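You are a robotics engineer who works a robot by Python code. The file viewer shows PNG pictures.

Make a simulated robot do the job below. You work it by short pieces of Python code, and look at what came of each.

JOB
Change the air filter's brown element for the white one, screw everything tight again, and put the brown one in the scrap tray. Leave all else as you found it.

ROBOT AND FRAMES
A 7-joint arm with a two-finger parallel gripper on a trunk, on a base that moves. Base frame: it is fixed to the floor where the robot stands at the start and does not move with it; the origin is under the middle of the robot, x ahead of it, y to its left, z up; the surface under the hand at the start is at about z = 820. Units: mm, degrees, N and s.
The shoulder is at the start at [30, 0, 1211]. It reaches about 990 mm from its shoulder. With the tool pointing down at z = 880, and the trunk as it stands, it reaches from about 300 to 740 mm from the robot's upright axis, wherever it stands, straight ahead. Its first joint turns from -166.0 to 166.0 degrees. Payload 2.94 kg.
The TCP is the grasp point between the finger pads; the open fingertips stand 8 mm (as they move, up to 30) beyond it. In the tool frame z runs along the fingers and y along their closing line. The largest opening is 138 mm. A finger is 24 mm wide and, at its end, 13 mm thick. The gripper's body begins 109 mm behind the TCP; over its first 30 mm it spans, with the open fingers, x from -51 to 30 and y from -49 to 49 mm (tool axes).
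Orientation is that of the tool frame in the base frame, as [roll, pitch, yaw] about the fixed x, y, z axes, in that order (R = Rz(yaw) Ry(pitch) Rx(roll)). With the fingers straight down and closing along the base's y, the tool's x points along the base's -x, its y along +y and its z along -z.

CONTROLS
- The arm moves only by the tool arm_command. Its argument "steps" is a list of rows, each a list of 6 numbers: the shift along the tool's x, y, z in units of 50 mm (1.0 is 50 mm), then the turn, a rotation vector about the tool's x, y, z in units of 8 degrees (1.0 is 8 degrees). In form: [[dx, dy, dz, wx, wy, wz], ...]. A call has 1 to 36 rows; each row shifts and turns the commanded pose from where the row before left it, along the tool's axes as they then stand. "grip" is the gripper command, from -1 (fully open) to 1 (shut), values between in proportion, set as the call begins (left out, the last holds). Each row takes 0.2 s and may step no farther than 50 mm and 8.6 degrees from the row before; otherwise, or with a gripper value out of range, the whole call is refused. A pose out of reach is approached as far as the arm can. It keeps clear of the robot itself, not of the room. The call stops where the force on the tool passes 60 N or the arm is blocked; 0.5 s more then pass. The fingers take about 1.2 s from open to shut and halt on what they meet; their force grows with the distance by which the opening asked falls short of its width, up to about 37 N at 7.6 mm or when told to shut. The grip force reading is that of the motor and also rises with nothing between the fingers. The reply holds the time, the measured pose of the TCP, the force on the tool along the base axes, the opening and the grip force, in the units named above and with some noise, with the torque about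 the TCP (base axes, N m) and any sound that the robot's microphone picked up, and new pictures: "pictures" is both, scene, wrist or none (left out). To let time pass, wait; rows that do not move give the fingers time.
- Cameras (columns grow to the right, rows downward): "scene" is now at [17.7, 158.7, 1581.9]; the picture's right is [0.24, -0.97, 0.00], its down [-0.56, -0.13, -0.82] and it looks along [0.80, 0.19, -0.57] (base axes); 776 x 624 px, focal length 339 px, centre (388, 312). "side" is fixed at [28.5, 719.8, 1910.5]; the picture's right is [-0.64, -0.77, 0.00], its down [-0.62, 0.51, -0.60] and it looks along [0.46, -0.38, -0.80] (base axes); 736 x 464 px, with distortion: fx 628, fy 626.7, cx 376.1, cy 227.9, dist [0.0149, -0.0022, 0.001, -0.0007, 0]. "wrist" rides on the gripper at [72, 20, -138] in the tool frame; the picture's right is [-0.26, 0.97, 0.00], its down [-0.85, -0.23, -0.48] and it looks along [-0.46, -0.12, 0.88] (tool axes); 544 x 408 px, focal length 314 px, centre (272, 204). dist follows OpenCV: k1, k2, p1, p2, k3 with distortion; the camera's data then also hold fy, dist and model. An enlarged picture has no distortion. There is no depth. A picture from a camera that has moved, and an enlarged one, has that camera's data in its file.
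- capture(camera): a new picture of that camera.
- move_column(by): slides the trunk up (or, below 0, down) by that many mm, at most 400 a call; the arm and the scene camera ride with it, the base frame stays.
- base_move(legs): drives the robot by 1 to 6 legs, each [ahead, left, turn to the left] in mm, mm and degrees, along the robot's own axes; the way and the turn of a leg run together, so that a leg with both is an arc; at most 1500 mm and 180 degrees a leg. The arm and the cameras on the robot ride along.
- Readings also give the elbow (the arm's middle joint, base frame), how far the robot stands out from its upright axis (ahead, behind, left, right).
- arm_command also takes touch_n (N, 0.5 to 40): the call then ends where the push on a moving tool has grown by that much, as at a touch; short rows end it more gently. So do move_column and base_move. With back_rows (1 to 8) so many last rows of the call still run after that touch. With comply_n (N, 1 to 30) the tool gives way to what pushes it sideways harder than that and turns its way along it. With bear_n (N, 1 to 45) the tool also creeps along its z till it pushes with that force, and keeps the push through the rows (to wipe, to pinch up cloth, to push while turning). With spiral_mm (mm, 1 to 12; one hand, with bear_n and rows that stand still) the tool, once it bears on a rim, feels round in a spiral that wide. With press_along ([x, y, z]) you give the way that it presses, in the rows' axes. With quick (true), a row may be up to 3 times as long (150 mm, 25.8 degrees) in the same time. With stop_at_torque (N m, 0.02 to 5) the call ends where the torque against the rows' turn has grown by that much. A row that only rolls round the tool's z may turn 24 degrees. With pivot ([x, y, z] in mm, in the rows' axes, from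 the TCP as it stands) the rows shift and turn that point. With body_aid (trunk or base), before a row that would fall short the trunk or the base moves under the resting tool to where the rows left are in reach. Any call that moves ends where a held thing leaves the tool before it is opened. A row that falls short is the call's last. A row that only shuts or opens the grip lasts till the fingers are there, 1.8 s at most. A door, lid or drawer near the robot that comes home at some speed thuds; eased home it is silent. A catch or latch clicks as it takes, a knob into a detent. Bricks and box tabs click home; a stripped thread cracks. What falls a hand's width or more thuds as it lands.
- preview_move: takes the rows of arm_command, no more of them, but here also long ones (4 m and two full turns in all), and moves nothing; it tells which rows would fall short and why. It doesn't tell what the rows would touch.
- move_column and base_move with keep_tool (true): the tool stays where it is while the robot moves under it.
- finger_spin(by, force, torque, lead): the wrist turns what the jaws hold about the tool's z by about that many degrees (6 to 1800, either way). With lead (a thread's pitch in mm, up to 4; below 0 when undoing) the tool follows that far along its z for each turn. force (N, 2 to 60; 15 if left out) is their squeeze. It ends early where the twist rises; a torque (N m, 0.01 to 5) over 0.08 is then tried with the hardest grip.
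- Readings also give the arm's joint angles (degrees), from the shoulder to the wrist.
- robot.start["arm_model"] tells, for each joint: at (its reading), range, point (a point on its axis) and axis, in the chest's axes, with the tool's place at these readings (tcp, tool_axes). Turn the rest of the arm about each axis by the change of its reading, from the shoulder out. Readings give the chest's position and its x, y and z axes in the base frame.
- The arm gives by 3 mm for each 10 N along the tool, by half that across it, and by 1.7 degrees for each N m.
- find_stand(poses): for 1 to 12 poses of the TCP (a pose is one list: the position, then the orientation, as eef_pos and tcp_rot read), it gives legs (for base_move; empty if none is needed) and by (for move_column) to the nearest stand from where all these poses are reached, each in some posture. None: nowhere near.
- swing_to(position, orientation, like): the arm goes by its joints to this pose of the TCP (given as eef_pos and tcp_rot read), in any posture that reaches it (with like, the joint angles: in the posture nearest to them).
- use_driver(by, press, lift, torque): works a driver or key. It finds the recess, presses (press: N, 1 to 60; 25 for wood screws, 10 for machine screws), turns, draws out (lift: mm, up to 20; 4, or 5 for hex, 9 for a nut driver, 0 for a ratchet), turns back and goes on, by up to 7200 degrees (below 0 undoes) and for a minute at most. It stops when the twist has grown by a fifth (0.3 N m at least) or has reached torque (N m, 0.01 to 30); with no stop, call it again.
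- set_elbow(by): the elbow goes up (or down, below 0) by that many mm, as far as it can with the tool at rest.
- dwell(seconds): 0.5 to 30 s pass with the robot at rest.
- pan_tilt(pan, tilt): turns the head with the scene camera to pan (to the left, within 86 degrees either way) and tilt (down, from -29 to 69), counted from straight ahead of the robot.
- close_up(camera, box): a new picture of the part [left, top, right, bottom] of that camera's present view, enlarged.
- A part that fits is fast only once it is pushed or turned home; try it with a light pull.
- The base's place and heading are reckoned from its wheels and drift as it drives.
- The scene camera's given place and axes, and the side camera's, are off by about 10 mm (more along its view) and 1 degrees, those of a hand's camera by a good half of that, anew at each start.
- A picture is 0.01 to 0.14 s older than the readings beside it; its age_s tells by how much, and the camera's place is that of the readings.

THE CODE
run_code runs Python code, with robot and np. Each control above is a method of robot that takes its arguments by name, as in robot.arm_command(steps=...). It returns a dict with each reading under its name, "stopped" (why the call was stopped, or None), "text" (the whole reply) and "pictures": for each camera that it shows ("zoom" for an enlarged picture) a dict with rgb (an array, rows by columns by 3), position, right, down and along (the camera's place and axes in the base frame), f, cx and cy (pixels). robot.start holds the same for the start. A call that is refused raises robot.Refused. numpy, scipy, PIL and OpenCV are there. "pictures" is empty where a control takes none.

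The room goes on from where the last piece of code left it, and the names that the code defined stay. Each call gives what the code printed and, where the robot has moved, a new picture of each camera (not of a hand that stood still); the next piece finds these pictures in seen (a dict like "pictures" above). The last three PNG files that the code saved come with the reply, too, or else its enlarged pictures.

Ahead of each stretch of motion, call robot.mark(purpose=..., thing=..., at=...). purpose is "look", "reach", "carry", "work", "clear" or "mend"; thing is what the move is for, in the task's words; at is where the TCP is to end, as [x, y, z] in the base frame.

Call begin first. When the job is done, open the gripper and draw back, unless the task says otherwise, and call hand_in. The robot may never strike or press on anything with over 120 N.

Request:
begin()

```text
The code runs in /workdir/runs/start0.
time: 0.0
eef_pos: [414.2, 14.7, 1103.2]
tcp_rot: [-180.0, 0.0, -179.9]
contact_force: [0.3, -0.2, -0.3]
wrist_torque: [0.0, 0.01, 0.02]
gripper_width: 138.0
grasp_force: 0.0
joint angles: [-11.6, 8.8, -10.3, 119.2, 2.0, 52.2, 0.2]
elbow: [117.8, 12.1, 1564.1]
trunk travel left (down, up): [-432.0, 22.0]
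robot x, y, heading: [0.4, -1.2, 0.0]
stands out: [466.0, 283.0, 283.0, 283.0]
chest position: [0.2, -0.7, 1210.8]
chest axes: [[1.0, 0.0, 0.0], [0.0, 1.0, 0.0], [0.0, 0.0, 1.0]]
head pan, tilt: [13.6, 34.8]
at 0 s; pictures: scene, wrist, side
```

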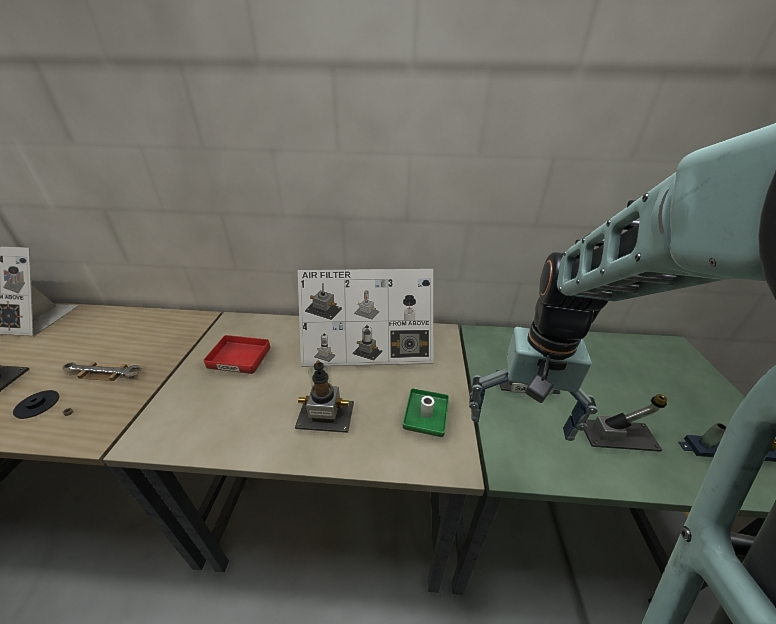

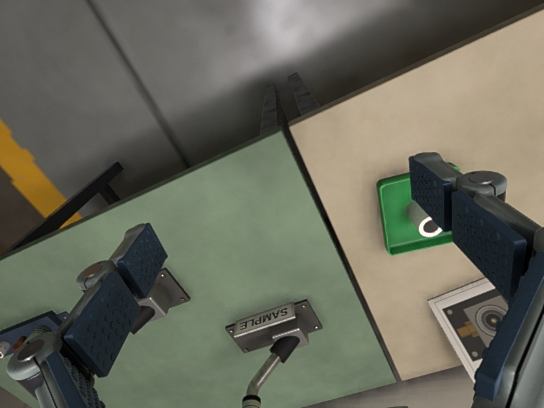

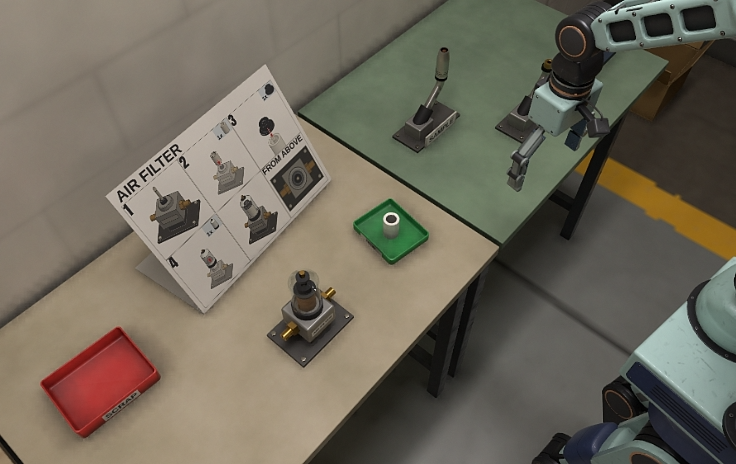

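```python
from PIL import Image
def save(r,name,key='zoom'):
    p=r['pictures'][key]; Image.fromarray(p['rgb']).save(name); return p
r=robot.close_up(camera='scene',box=[290,262,442,372]); z1=save(r,'a.png'); print(r['text'])
r=robot.close_up(camera='scene',box=[270,345,380,440]); z2=save(r,'b.png')
r=robot.close_up(camera='side',box=[250,255,370,375]); z3=save(r,'c.png')
print(robot.start.keys()); print(robot.start['arm_model'])
print({k:v for k,v in z3.items() if k!='rgb'}, z3['rgb'].shape)
```

```text
5.11 times; it has an f, cx and cy of its own
dict_keys(['stopped', 'text', 'time', 'eef_pos', 'tcp_rot', 'contact_force', 'wrist_torque', 'gripper_width', 'grasp_force', 'joint angles', 'elbow', 'trunk travel left (down, up)', 'robot x, y, heading', 'stands out', 'chest position', 'chest axes', 'head pan, tilt', 'pictures', 'arm_model'])
{'at': [-11.64, 8.8, -10.31, 119.17, 1.99, 52.19, 0.23], 'range': [[-164.0, 164.0], [-84.0, 118.0], [-147.0, 147.0], [2.0, 147.0], [-164.0, 164.0], [-115.0, 115.0], [-172.0, 172.0]], 'point': [[30.0, 0.0, -140.0], [30.0, 0.0, 0.0], [46.2, 3.3, 106.7], [117.8, 11.8, 350.6], [227.2, 13.4, 309.0], [415.2, 14.2, 163.0], [415.2, 14.2, 93.0]], 'axis': [[0.0, 0.0, -1.0], [-0.2017, 0.9795, 0.0], [0.1499, 0.0309, 0.9882], [-0.0252, 0.9993, -0.0274], [0.79, 0.0031, -0.6131], [-0.0039, 1.0, 0.0001], [0.0, 0.0001, -1.0]], 'slides': [False, False, False, False, False, False, False], 'tcp': [415.2, 14.2, -109.0], 'tool_axes': [[-1.0, 0.0001, 0.0], [0.0001, 1.0, 0.0001], [0.0, 0.0001, -1.0]]}
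{'position': array([  28.5,  719.8, 1910.5]), 'right': array([-0.6377, -0.7703,  0.    ]), 'down': array([-0.6173,  0.5111, -0.5981]), 'along': array([ 0.4607, -0.3814, -0.8014]), 'f': 2409.6, 'cx': 621.3, 'cy': -103.9, 'age_s': 0.07} (461, 736, 3)
at 0 s; pictures: a.png, b.png, c.png
```

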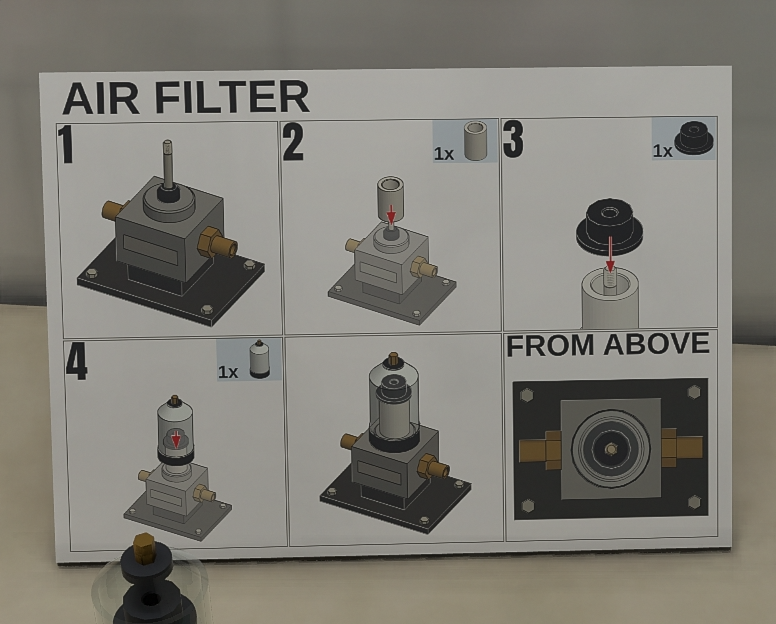

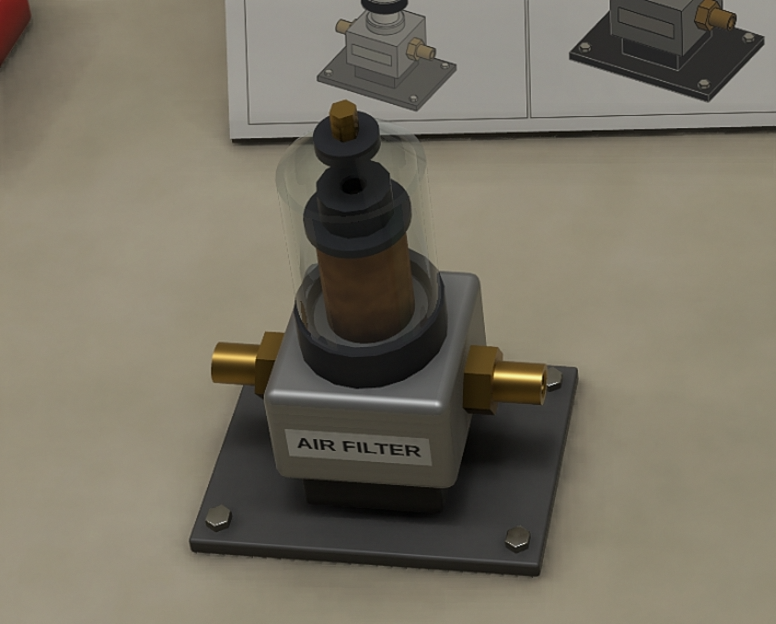

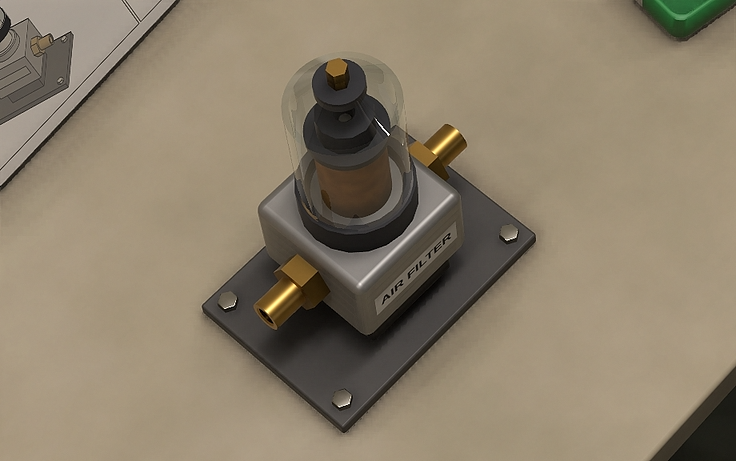

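```python
r=robot.close_up(camera='scene',box=[297,275,392,325]); p=save(r,'a.png')
r=robot.close_up(camera='scene',box=[370,275,440,325]); p=save(r,'b.png')
r=robot.close_up(camera='scene',box=[300,318,390,368]); p=save(r,'c.png')
```

```text
at 0 s; pictures: a.png, b.png, c.png
```

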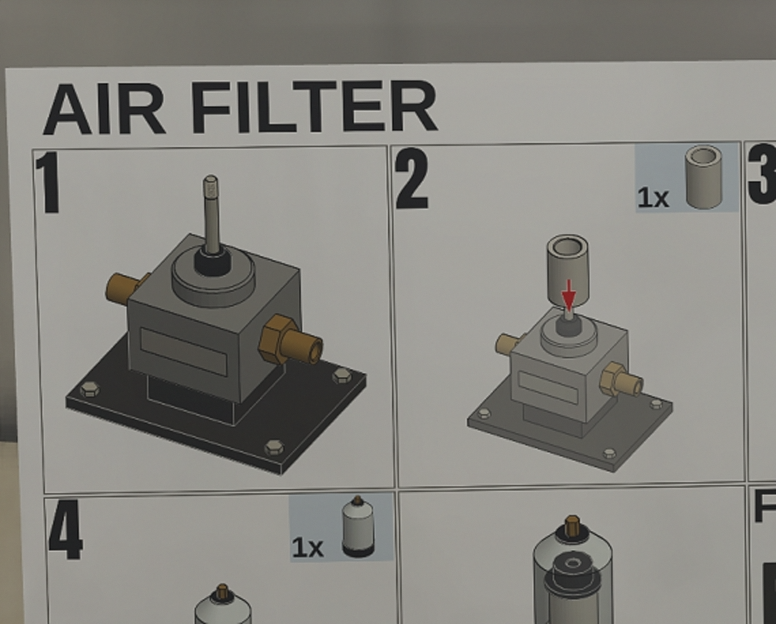

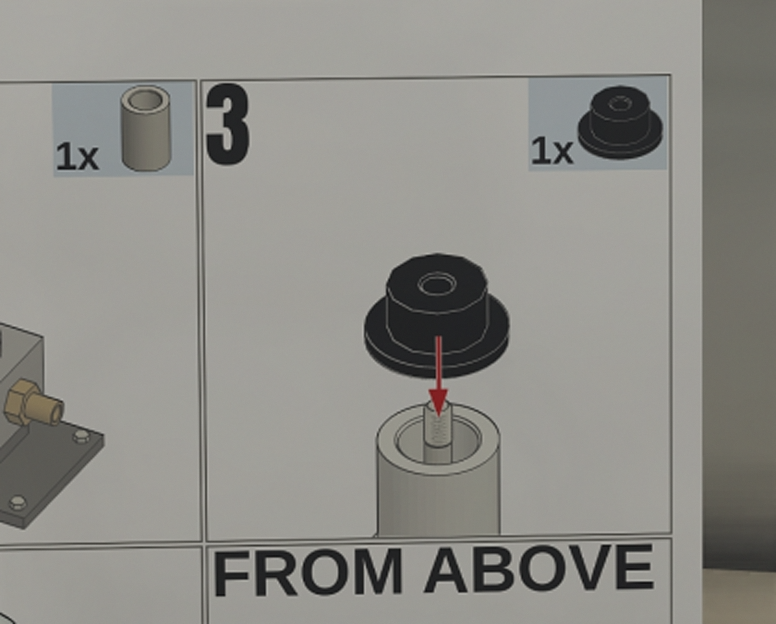

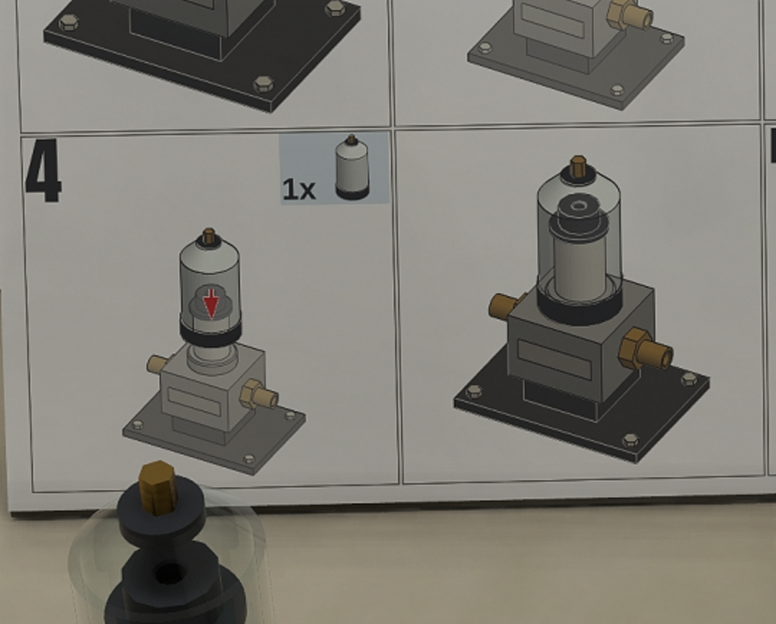

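```python
r=robot.close_up(camera='scene',box=[375,370,475,450]); z4=save(r,'a.png')
r=robot.close_up(camera='side',box=[335,190,450,270]); z5=save(r,'b.png')
r=robot.close_up(camera='side',box=[250,260,370,335]); z6=save(r,'c.png')
for z in (z2,z4,z5,z6): print({k:v for k,v in z.items() if k!='rgb'})
```

```text
{'position': array([  17.7,  158.7, 1581.9]), 'right': array([ 0.2356, -0.9719,  0.    ]), 'down': array([-0.555 , -0.1345, -0.8209]), 'along': array([ 0.7978,  0.1934, -0.5711]), 'f': 2224.3, 'cx': 801.8, 'cy': -216.8, 'age_s': 0.08}
{'position': array([  17.7,  158.7, 1581.9]), 'right': array([ 0.2356, -0.9719,  0.    ]), 'down': array([-0.555 , -0.1345, -0.8209]), 'along': array([ 0.7978,  0.1934, -0.5711]), 'f': 2627.8, 'cx': 100.9, 'cy': -448.5, 'age_s': 0.08}
{'position': array([  28.5,  719.8, 1910.5]), 'right': array([-0.6377, -0.7703,  0.    ]), 'down': array([-0.6173,  0.5111, -0.5981]), 'along': array([ 0.4607, -0.3814, -0.8014]), 'f': 3610.6, 'cx': 273.7, 'cy': 218.2, 'age_s': 0.07}
{'position': array([  28.5,  719.8, 1910.5]), 'right': array([-0.6377, -0.7703,  0.    ]), 'down': array([-0.6173,  0.5111, -0.5981]), 'along': array([ 0.4607, -0.3814, -0.8014]), 'f': 3852.7, 'cx': 773.0, 'cy': -197.1, 'age_s': 0.07}
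at 0 s; pictures: a.png, b.png, c.png
```

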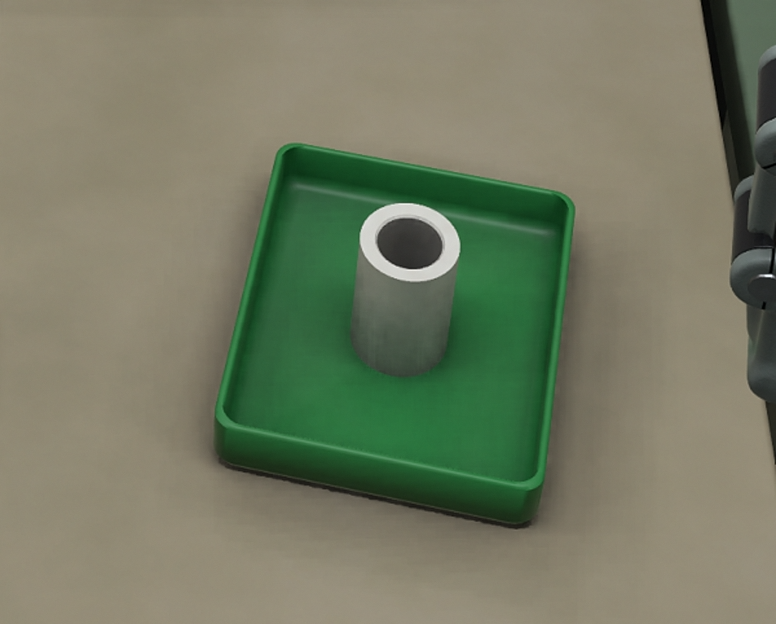

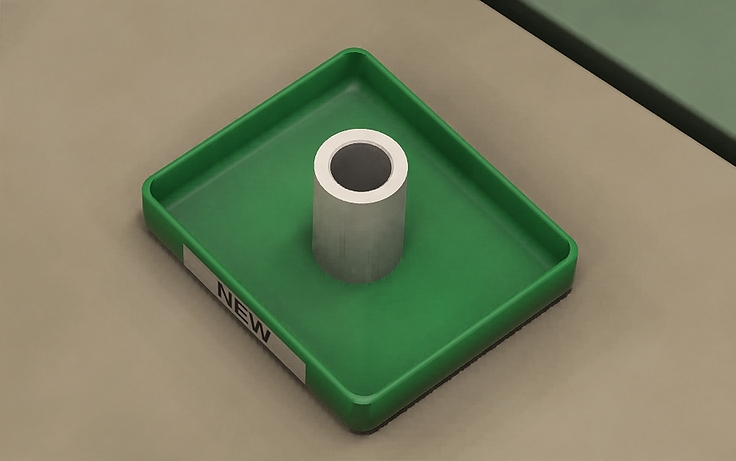

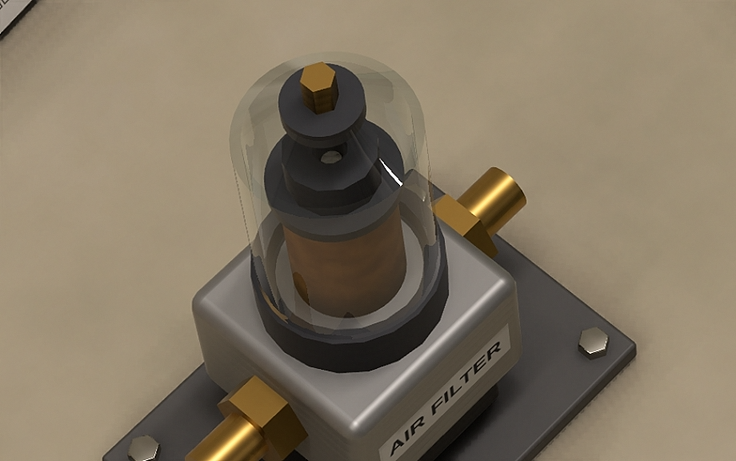

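```python
def ray(c,u,v):
    d=np.array(c['along'])+np.array(c['right'])*(u-c['cx'])/c['f']+np.array(c['down'])*(v-c['cy'])/c.get('fy',c['f'])
    return np.array(c['position'],float), d/np.linalg.norm(d)
def tri(*obs):
    A=np.zeros((3,3));b=np.zeros(3);rs=[ray(*o) for o in obs]
    for o,d in rs:
        M=np.eye(3)-np.outer(d,d);A+=M;b+=M@o
    p=np.linalg.solve(A,b)
    return p,[round(float(np.linalg.norm(np.cross(p-o,d))),1) for o,d in rs]
def onz(c,u,v,z):
    o,d=ray(c,u,v); return o+d*(z-o[2])/d[2]
def proj(c,p):
    q=np.array(p,float)-c['position']; w=q@c['along']
    return np.array([c['cx']+c['f']*(q@c['right'])/w, c['cy']+c.get('fy',c['f'])*(q@c['down'])/w])
np.set_printoptions(precision=1,suppress=True)
pairs={'brass top':((z2,343,108),(z3,337,67)),
'bolt FL':((z2,218,516),(z3,342,398)),
'bolt FR':((z2,517,537),(z3,509,232)),
'plate FL top':((z2,191,542),(z3,344,427)),
'plate FR top':((z2,540,566),(z3,536,237)),
'body FL':((z2,269,394),(z3,360,284)),
'body FR':((z2,464,404),(z3,457,195)),
'white top':((z4,410,242),(z5,361,165)),
'green FL':((z4,219,420),(z5,362,400)),
'green FR':((z4,538,486),(z5,575,250)),
'green BL':((z4,284,146),(z5,144,188)),
'green BR':((z4,571,197),(z5,354,49)),
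}
for k,(a,b) in pairs.items(): print(k,*tri(a,b))
S0=robot.start['pictures']
print({k:{a:b for a,b in v.items() if a!='rgb'} for k,v in S0.items()})
r=robot.close_up(camera='scene',box=[190,315,290,395]); z7=save(r,'a.png')
r=robot.close_up(camera='side',box=[20,320,190,445]); z8=save(r,'b.png')
r=robot.close_up(camera='wrist',box=[360,160,500,265]); z9=save(r,'c.png')
```

```text
brass top [ 542.   454.7 1035.7] [3.0, 3.0]
bolt FL [493.  507.6 855.6] [1.8, 1.8]
bolt FR [512.4 392.  854.8] [1.3, 1.3]
plate FL top [482.4 514.6 851.1] [1.9, 1.9]
plate FR top [505.3 381.1 848.7] [2.2, 2.2]
body FL [504.4 481.6 921.3] [1.5, 1.5]
body FR [522.1 414.2 909.8] [4.7, 4.7]
white top [611.4 197.  894.2] [0.3, 0.3]
green FL [549.7 248.4 864.3] [0.3, 0.3]
green FR [552.1 145.3 860.4] [0.2, 0.2]
green BL [671.1 249.1 863.6] [0.1, 0.1]
green BR [674.1 146.2 860.7] [0.2, 0.2]
{'scene': {'position': array([  17.7,  158.7, 1581.9]), 'right': array([ 0.2, -1. ,  0. ]), 'down': array([-0.6, -0.1, -0.8]), 'along': array([ 0.8,  0.2, -0.6]), 'f': 338.6, 'cx': 388.0, 'cy': 312.0, 'age_s': 0.08}, 'wrist': {'position': array([ 343.6,   34.2, 1241.5]), 'right': array([ 0.3,  1. , -0. ]), 'down': array([ 0.8, -0.2,  0.5]), 'along': array([ 0.5, -0.1, -0.9]), 'f': 314.3, 'cx': 272.0, 'cy': 204.0, 'age_s': 0.074}, 'side': {'position': array([  28.5,  719.8, 1910.5]), 'right': array([-0.6, -0.8,  0. ]), 'down': array([-0.6,  0.5, -0.6]), 'along': array([ 0.5, -0.4, -0.8]), 'f': 628.0, 'cx': 376.1, 'cy': 227.9, 'fy': 626.7, 'dist': array([ 0., -0.,  0., -0.,  0.]), 'model': 'radial', 'age_s': 0.07}}
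at 0 s; pictures: a.png, b.png, c.png
```

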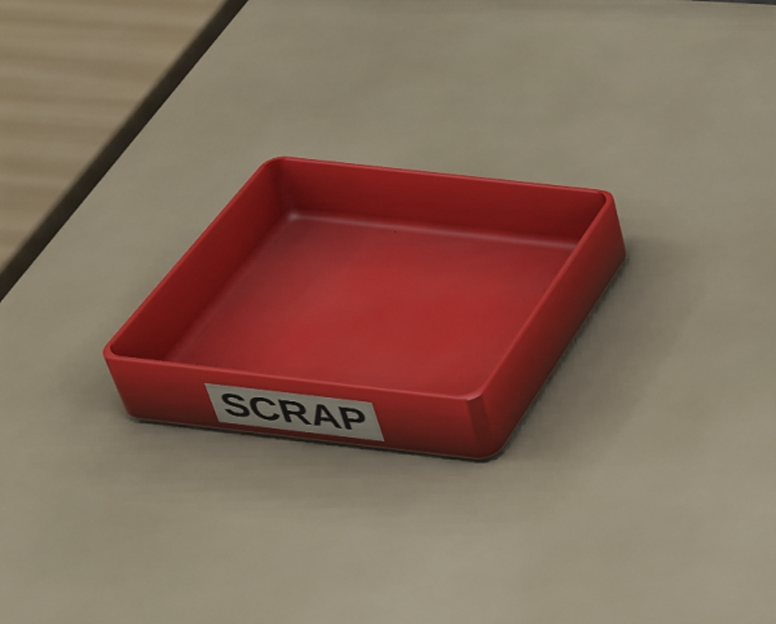

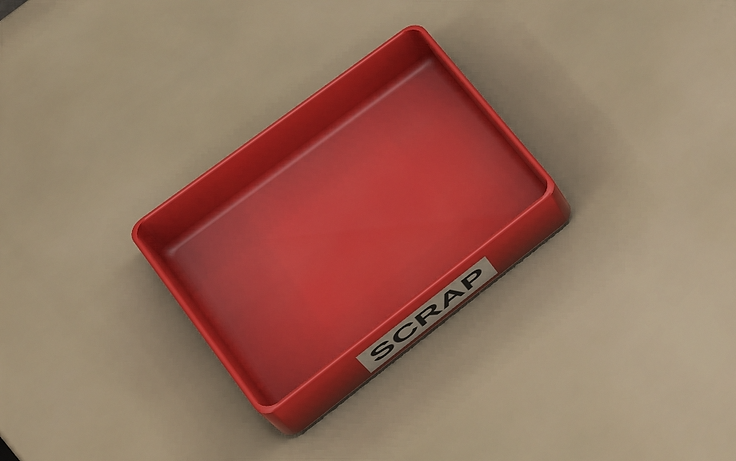

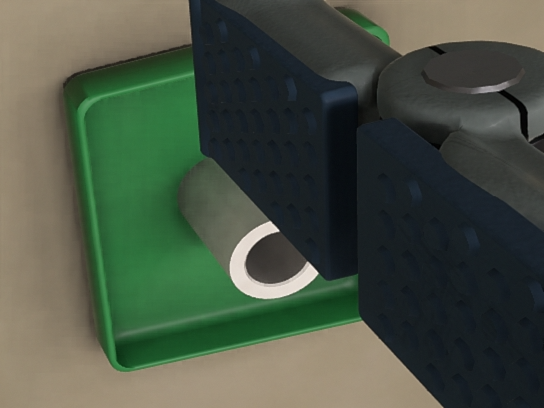

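```python
np.set_printoptions(precision=2,suppress=True)
r=robot.close_up(camera='scene',box=[460,340,610,450]); z10=save(r,'a.png')
r=robot.close_up(camera='side',box=[480,95,630,195]); z11=save(r,'b.png')
Image.fromarray(S0['wrist']['rgb']).resize((1088,816),Image.LANCZOS).save('c.png')
for k,(a,b) in {'red FL':((z7,106,352),(z8,267,412)),'red FR':((z7,478,397),(z8,553,189)),'red BL':((z7,274,158),(z8,134,233)),'red BR':((z7,610,192),(z8,416,27))}.items(): print(k,*tri(a,b))
print(tri((z4,410,242),(z9,275,259)),tri((z5,361,165),(z9,275,259)))
```

```text
red FL [612.72 871.95 883.81] [3.6, 3.6]
red FR [629.7  723.13 878.5 ] [3.0, 3.0]
red BL [734.21 884.68 881.82] [4.0, 4.0]
red BR [748.4  734.54 882.08] [2.9, 2.9]
(array([656.69, 199.55, 839.38]), [1.9, 1.9]) (array([626.05, 185.04, 872.5 ]), [2.2, 2.2])
at 0 s; pictures: a.png, b.png, c.png
```

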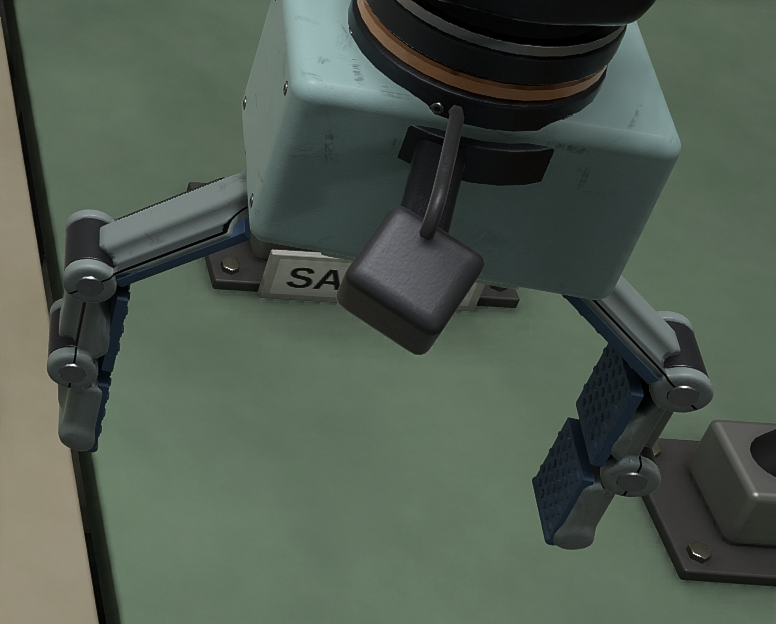

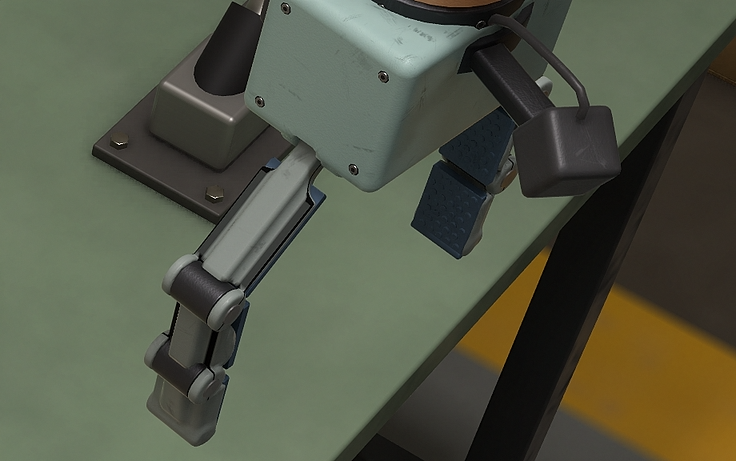

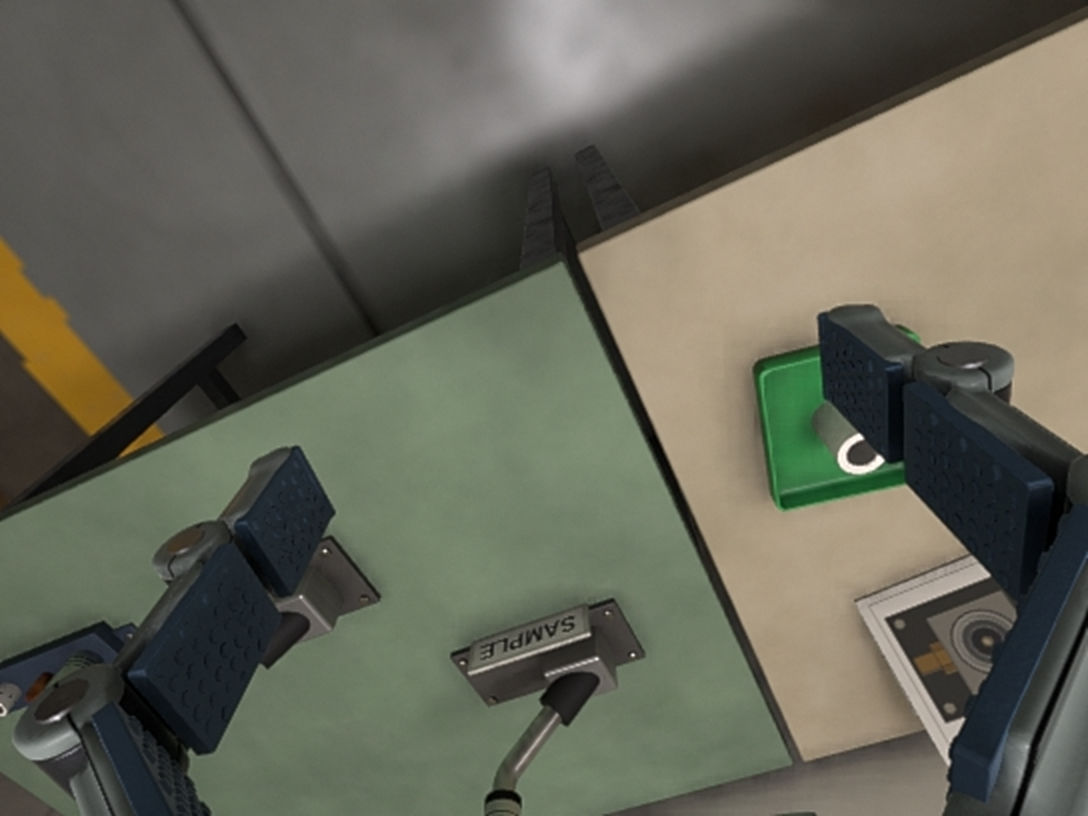

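```python
import cv2
from scipy.spatial.transform import Rotation as Rot
from scipy.optimize import least_squares
def Rof(rpy): return Rot.from_euler('xyz',rpy,degrees=True).as_matrix()
def camR(c):
    R=np.array([c['right'],c['down'],c['along']],float).T
    u,s,vt=np.linalg.svd(R); return u@vt
def corr(c,e):
    R=camR(c); d={k:v for k,v in c.items()}
    d['position']=np.array(c['position'],float)+R@e[:3]
    R2=R@Rot.from_rotvec(np.radians(e[3:6])).as_matrix()
    d['right'],d['down'],d['along']=R2.T
    return d
def undist(c,u,v):
    if 'dist' not in c: return u,v
    K=np.array([[c['f'],0,c['cx']],[0,c['fy'],c['cy']],[0,0,1.]])
    return tuple(cv2.undistortPoints(np.array([[[u,v]]],float),K,np.array(c['dist'],float),P=K)[0,0])
sc,sd,wr=S0['scene'],S0['side'],S0['wrist']
T0=np.array(robot.start['eef_pos']);R0=Rof(robot.start['tcp_rot'])
obs=[] # name, cam type, pic, u, v, sigma(px)
def add(n,t,c,u,v,s=2):
    u,v=undist(c,u,v); obs.append((n,t,c,u,v,s))
for k,(a,b) in pairs.items():
    if k.startswith('body'): continue
    s=5 if k.startswith('green') else 2
    add(k,'scene',*a,s); add(k,'side',*b,s)
for k,(a,b) in {'red FL':((z7,106,352),(z8,267,412)),'red FR':((z7,478,397),(z8,553,189)),'red BL':((z7,274,158),(z8,134,233)),'red BR':((z7,610,192),(z8,416,27))}.items():
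    add(k,'scene',*a,5); add(k,'side',*b,5)
add('white top','wrist',z9,276,259,2)
add('green FR','wrist',z9,81,102,4);add('green BR','wrist',z9,117,368,4)
add('tabFR','scene',sc,484,490,1);add('tabFR','side',sd,498.5,246,1);add('tabFR','wrist',wr,289.5,126,1)
add('tabBR','scene',sc,458,324,1);add('tabBR','side',sd,298,117,1.5);add('tabBR','wrist',wr,402,380.5,1)
add('cardBR','scene',z1,731,547,3);add('cardBR','side',sd,331,180,1);add('cardBR','wrist',wr,428,300.5,1)
add('cardTR','scene',z1,732,66,3);add('cardTR','side',sd,265.5,65,1)
add('cardTL','scene',z1,39,73,3);add('cardTL','side',sd,106,196,1)
add('cardBL','scene',z1,56,563,3);add('cardBL','side',sd,203,312,1)
add('boltS','scene',z10,699,552,2);add('boltS','side',z11,214,194,2)
known={}
for n,p in {'t++':(11,69,8),'t-+':(-11,69,8),'t+-':(11,-69,8),'t--':(-11,-69,8)}.items(): known[n]=(T0+R0@np.array(p),1.0)
add('t++','wrist',wr,409.5,158,1);add('t-+','wrist',wr,411,199,1);add('t+-','wrist',wr,149.5,223.5,1);add('t--','wrist',wr,167.5,256.5,1)
add('t+-','scene',z10,545,543,3);add('t--','scene',z10,532,481,3);add('t++','scene',z10,96,451,3)
add('t+-','side',z11,459,259,3);add('t--','side',z11,411,223,3)
types=['scene','side','wrist']
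sig={'scene':[7,7,12,.7,.7,.7],'side':[7,7,12,.7,.7,.7],'wrist':[4,4,6,.4,.4,.4]}
zprior={'tabFR':(820,3),'tabBR':(820,3)}
def BA(obs,verbose=True):
    names=sorted({o[0] for o in obs}); idx={n:i for i,n in enumerate(names)}
    P0=[known[n][0] if n in known else tri(*[(o[2],o[3],o[4]) for o in obs if o[0]==n])[0] for n in names]
    def res(x):
        E={t:x[6*i:6*i+6] for i,t in enumerate(types)};P=x[18:].reshape(-1,3);r=[]
        cache={}
        for n,t,c,u,v,s in obs:
            if id(c) not in cache: cache[id(c)]=corr(c,E[t])
            r+=list((proj(cache[id(c)],P[idx[n]])-[u,v])/s)
        for t in types: r+=list(E[t]/sig[t])
        for n,(p,s) in known.items(): r+=list((P[idx[n]]-p)/s)
        for n,(z,s) in zprior.items(): r.append((P[idx[n]][2]-z)/s)
        for g in (['tabFR','tabBR'],['bolt FL','bolt FR'],['cardBL','cardBR'],['cardTL','cardTR'],['plate FL top','plate FR top']):
            r.append((P[idx[g[0]]][2]-P[idx[g[1]]][2])/0.5)
        return np.array(r)
    s=least_squares(res,np.r_[np.zeros(18),np.ravel(P0)],loss='soft_l1')
    E={t:s.x[6*i:6*i+6] for i,t in enumerate(types)};P=dict(zip(names,s.x[18:].reshape(-1,3)))
    if verbose:
        print(E)
        for n in names: print(n,P[n],[np.round(s.fun[2*i:2*i+2],1).tolist() for i,o in enumerate(obs) if o[0]==n])
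    return E,P
E,P=BA(obs)
```

```text
{'scene': array([ 3.52,  7.99, -5.01, -0.31,  0.23, -0.89]), 'side': array([-1.91, -4.73, -3.42, -0.35,  0.27, -0.45]), 'wrist': array([-2.92, -8.77, -2.97,  0.12, -0.12,  0.18])}
bolt FL [496.07 501.5  827.53] [[-0.0, -0.2], [0.2, 0.1]]
bolt FR [516.61 383.14 827.55] [[0.2, -0.1], [-0.1, 0.3]]
boltS [ 634.02 -241.58  828.09] [[0.1, -0.1], [0.0, 0.1]]
brass top [ 546.25  449.25 1014.93] [[-0.2, 0.3], [-0.1, -0.5]]
cardBL [701.53 595.83 819.73] [[0.4, -1.0], [0.3, 1.4]]
cardBR [820.04 193.49 819.73] [[-0.3, -0.0], [0.1, 0.0], [-0.2, 0.1]]
cardTL [ 843.68  638.33 1080.32] [[0.3, -0.3], [0.0, 0.5]]
cardTR [ 963.63  235.95 1080.32] [[-0.1, 0.0], [0.0, -0.1]]
green BL [679.57 237.84 838.34] [[0.1, -0.2], [0.0, 0.2]]
green BR [682.4  132.74 836.93] [[-0.3, 0.2], [0.1, -0.0], [-0.1, 0.3]]
green FL [555.39 236.38 839.12] [[0.2, -0.2], [0.1, 0.3]]
green FR [557.09 131.28 837.48] [[-0.4, 0.1], [0.3, 0.2], [-0.1, 0.4]]
plate FL top [485.49 508.63 822.29] [[0.1, 0.0], [-0.0, 0.1]]
plate FR top [509.27 371.7  822.28] [[-0.4, 0.5], [-0.2, -1.1]]
red BL [743.92 890.76 847.21] [[-0.2, 0.3], [-0.1, -0.4]]
red BR [757.73 735.98 850.67] [[-0.1, 0.1], [-0.0, -0.2]]
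red FL [619.4  877.33 849.32] [[-0.1, 0.1], [-0.1, -0.2]]
red FR [636.38 723.77 847.06] [[-0.1, 0.1], [-0.1, -0.2]]
t++ [ 402.66   83.98 1095.05] [[-0.0, 0.2], [0.1, 0.0]]
t+- [ 403.08  -54.29 1095.08] [[-0.2, -0.2], [-0.1, -0.0], [-0.6, -0.7]]
t-+ [ 425.38   83.29 1095.25] [[0.2, -0.2]]
t-- [ 426.07  -54.02 1095.43] [[-0.2, -0.1], [-0.1, 0.2], [0.2, 0.1]]
tabBR [1045.6   130.23  820.26] [[0.2, 0.9], [-0.8, -1.7], [0.0, -0.5]]
tabFR [444.45  27.65 820.23] [[0.1, -0.6], [1.5, 0.8], [0.2, 0.3]]
white top [619.15 184.3  870.13] [[0.5, -0.2], [-0.1, 0.3], [0.2, -0.2]]
at 0 s; pictures: none, as the robot has not moved
```

```python
def overlay(c,t,rings,name,scale=2,crop=None,EE=None):
    cc=corr(c,(EE or E)[t]); im=cv2.resize(c['rgb'],None,fx=scale,fy=scale,interpolation=cv2.INTER_CUBIC).copy()
    im=np.clip((im/255.)**0.7*255,0,255).astype(np.uint8)
    cols=[(255,0,0),(0,255,0),(0,120,255),(255,255,0),(255,0,255),(0,255,255)]
    for i,(x,y,z,r) in enumerate(rings):
        for a in np.linspace(0,2*np.pi,60,endpoint=False):
            q=proj(cc,[x+r*np.cos(a),y+r*np.sin(a),z])*scale
            cv2.circle(im,(int(round(q[0])),int(round(q[1]))),1,cols[i%6],-1)
    if crop: im=im[crop[1]*scale:crop[3]*scale,crop[0]*scale:crop[2]*scale]
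    Image.fromarray(im).save(name)
ax=np.array([546.3,449.3])
def zon(c,t,u,v,ax):
    o,d=ray(corr(c,E[t]),u,v); s=((ax-o[:2])@d[:2])/(d[:2]@d[:2]); p=o+s*d; return p[2], np.linalg.norm(p[:2]-ax)
for n,u,v in [('cap L',313,136),('cap R',380,133),('bowl L',277,185),('bowl R',425,160),('nut hole',352,185),('nut L',316,187),('nut R',390,182),('fl L',303,215),('fl R',411,206),('el L',318,262),('el R',408,255),('ring L',295,305),('ring R',447,293)]: print(n,zon(z2,'scene',u,v,ax))
for n,u,v in [('cap L',279,102),('cap R',365,97),('bowl L',230,145),('bowl R',426,125),('nut hole',331,152),('fl L',264,183),('fl R',403,170),('ring L',251,262),('ring R',446,242)]: print(n,zon(z6,'side',u,v,ax))
for n,u,v in [('L',360,238),('R',461,247),('iL',377,240),('iR',444,246),('bL',351,330),('bR',447,338)]: print(n,zon(z4,'scene',u,v,P['white top'][:2]))
rings=[(*ax,1003,12),(*ax,984,27),(*ax,976,13.5),(*ax,962,20),(*ax,916,29),(*ax,902,29)]
overlay(z2,'scene',rings,'a.png',crop=(200,80,560,480));overlay(z6,'side',rings,'b.png',crop=(170,30,540,440))
```

```text
cap L (np.float64(1004.1925817091345), np.float64(11.756349332402657))
cap R (np.float64(1000.0957711278288), np.float64(12.08236425962132))
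bowl L (np.float64(983.9391339688248), np.float64(27.135374204824405))
bowl R (np.float64(983.6132429221373), np.float64(27.123264728292526))
nut hole (np.float64(976.179403405084), np.float64(0.48284366488118746))
nut L (np.float64(978.6405798735826), np.float64(13.473999470786731))
nut R (np.float64(974.6090375146854), np.float64(13.412640906578554))
fl L (np.float64(965.8555924516992), np.float64(19.689624691076826))
fl R (np.float64(960.6255409641561), np.float64(20.004598709554973))
el L (np.float64(939.6873474363416), np.float64(16.99248006904523))
el R (np.float64(934.6364682292663), np.float64(16.64804915471315))
ring L (np.float64(919.6318853466579), np.float64(27.977990173300746))
ring R (np.float64(910.8164364135081), np.float64(29.717261397698017))
cap L (np.float64(1004.7871931532311), np.float64(11.772414707023337))
cap R (np.float64(999.9340752934208), np.float64(11.902058820646038))
bowl L (np.float64(988.6065072917363), np.float64(27.26885676038546))
bowl R (np.float64(981.6955263277619), np.float64(27.78875243313758))
nut hole (np.float64(973.8277883993547), np.float64(0.17252386885561172))
fl L (np.float64(964.4825888418342), np.float64(19.979068376830483))
fl R (np.float64(958.5733918195442), np.float64(19.68376818241896))
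ring L (np.float64(923.0220090451919), np.float64(27.99404967348753))
ring R (np.float64(915.2362008438372), np.float64(29.479386090456945))
L (np.float64(868.3601839634086), np.float64(17.31675436451624))
R (np.float64(871.9978557693814), np.float64(16.93317817987251))
iL (np.float64(868.4159629263813), np.float64(11.497604122566354))
iR (np.float64(870.8220051532096), np.float64(11.23217553362203))
bL (np.float64(819.6627493302929), np.float64(17.002480563217794))
bR (np.float64(823.8954071773494), np.float64(16.53890183989396))
at 0 s; pictures: a.png, b.png
```

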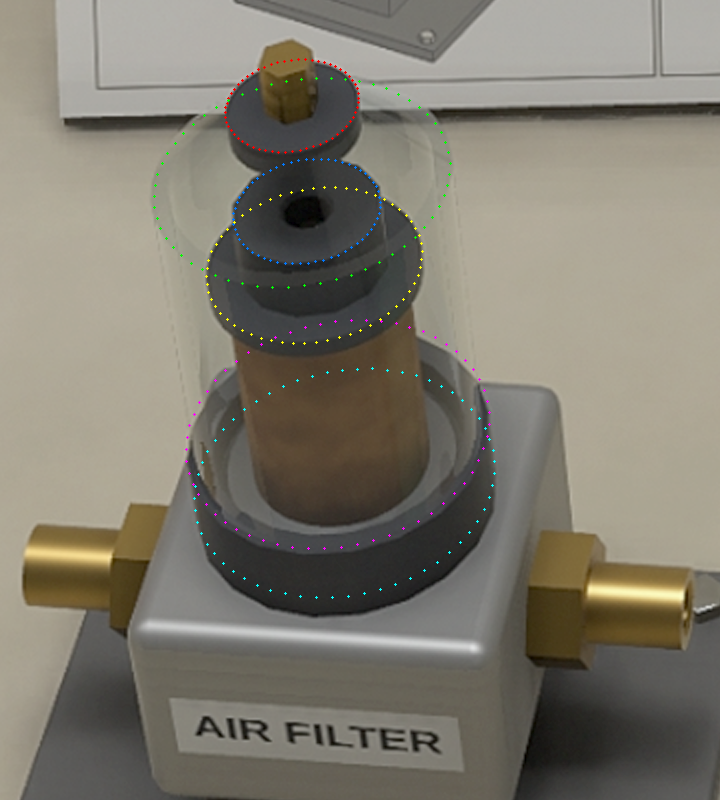

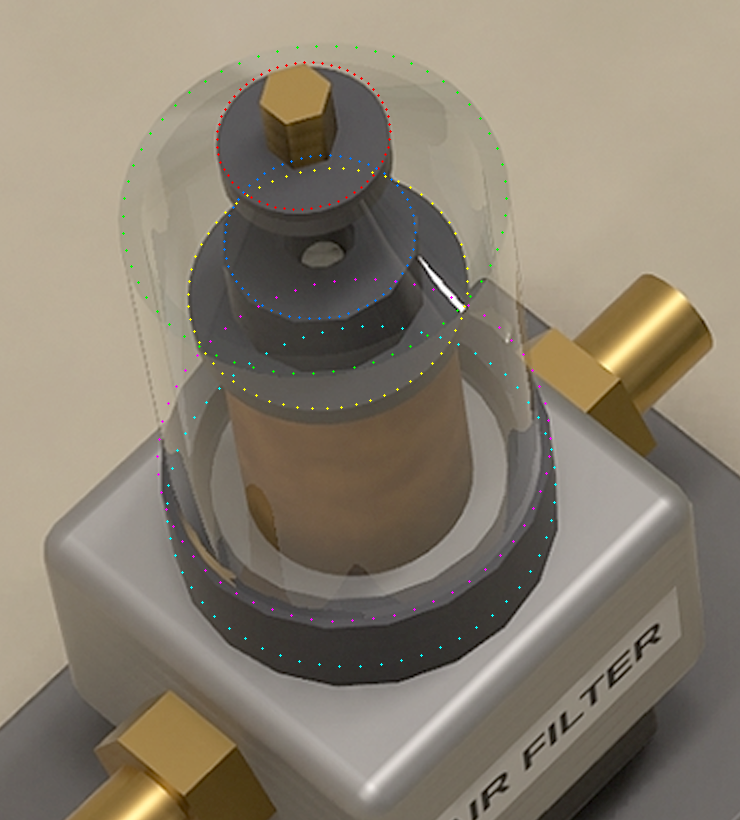

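```python
def show(r):
    global last
    if 'eef_pos' in r: last=r
    print(r['text'])
robot.mark(purpose='reach',thing='air filter',at=[435,566,1103])
r=robot.base_move(legs=[[68,477,10]]); show(r)
robot.mark(purpose='look',thing='air filter',at=list(r['eef_pos']))
r=robot.pan_tilt(pan=-22,tilt=48); show(r)
```

```text
time: 4.5
eef_pos: [427.6, 554.7, 1102.6]
tcp_rot: [180.0, 0.0, -169.7]
contact_force: [-0.2, -0.1, 0.4]
wrist_torque: [0.0, -0.01, 0.0]
gripper_width: 138.0
grasp_force: 0.1
joint angles: [-11.7, 8.8, -10.3, 119.2, 1.9, 52.2, 0.3]
elbow: [134.7, 501.4, 1562.9]
trunk travel left (down, up): [-432.0, 22.0]
robot x, y, heading: [27.3, 468.8, 10.3]
stands out: [466.0, 283.0, 283.0, 283.0]
chest position: [21.8, 467.1, 1210.1]
chest axes: [[0.984, 0.1784, 0.0002], [-0.1784, 0.984, -0.0004], [-0.0003, 0.0004, 1.0]]
head pan, tilt: [13.6, 34.8]
time: 5.9
eef_pos: [427.9, 554.3, 1102.5]
tcp_rot: [179.9, 0.0, -169.7]
contact_force: [0.2, 0.2, 0.6]
wrist_torque: [0.03, -0.01, -0.02]
gripper_width: 138.0
grasp_force: 0.1
joint angles: [-11.6, 8.8, -10.3, 119.2, 2.0, 52.2, 0.2]
elbow: [134.7, 501.4, 1562.9]
trunk travel left (down, up): [-432.0, 22.0]
robot x, y, heading: [27.4, 468.6, 10.3]
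stands out: [466.0, 283.0, 283.0, 283.0]
chest position: [22.1, 466.6, 1210.1]
chest axes: [[0.984, 0.1783, 0.0], [-0.1783, 0.984, 0.0], [0.0, 0.0, 1.0]]
head pan, tilt: [-22.0, 48.0]
at 6 s; pictures: scene, wrist, side
```

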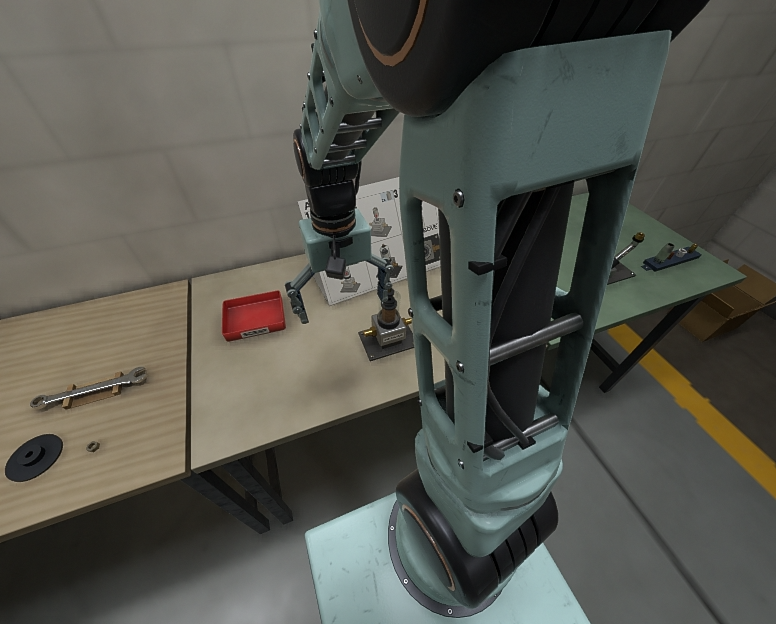

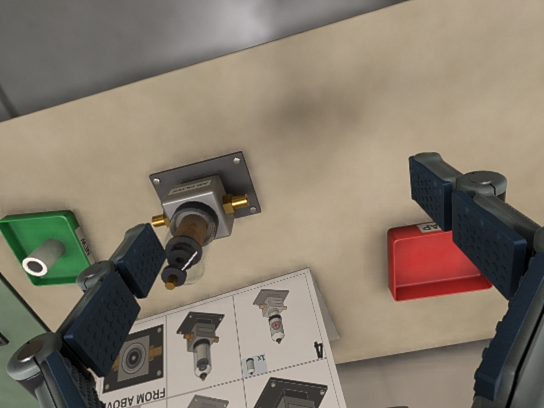

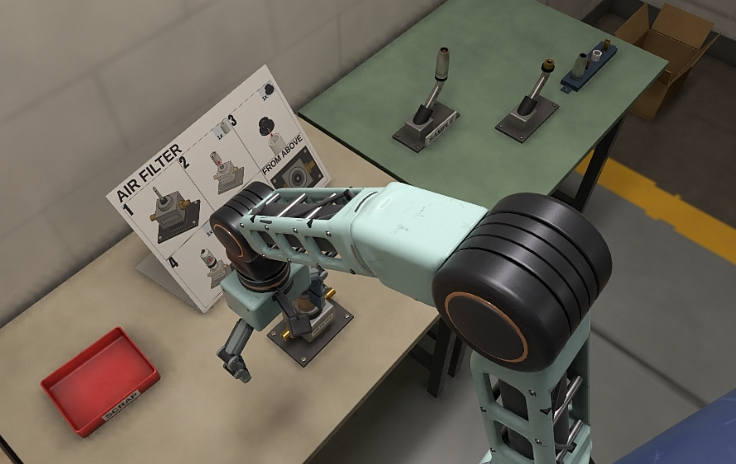

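```python
S1=seen; st1=last
r=robot.close_up(camera='wrist',box=[110,145,310,295]); w1=r['pictures']['zoom']
r=robot.close_up(camera='scene',box=[275,265,425,370]); s1=r['pictures']['zoom']
r=robot.close_up(camera='wrist',box=[0,200,120,290]); w2=r['pictures']['zoom']
r=robot.close_up(camera='wrist',box=[370,210,500,308]); w3=r['pictures']['zoom']
def sv(c,name,s=2,g=0.8):
    im=c['rgb'] if isinstance(c,dict) else c
    im=np.clip((im/255.)**g*255,0,255).astype(np.uint8)
    Image.fromarray(im).resize((im.shape[1]*s,im.shape[0]*s),Image.LANCZOS).save(name)
sv(w1,'a.png');sv(s1,'b.png');sv(np.hstack([w2['rgb'],w3['rgb']]),'c.png',1)
print({a:b for a,b in s1.items() if a!='rgb'})
```

```text
{'position': array([   6.7,  567.9, 1560.1]), 'right': array([-0.2 , -0.98,  0.  ]), 'down': array([-0.73,  0.15, -0.67]), 'along': array([ 0.66, -0.14, -0.74]), 'f': 1751.9, 'cx': 584.6, 'cy': 283.5, 'age_s': 0.078}
at 6 s; pictures: a.png, b.png, c.png
```

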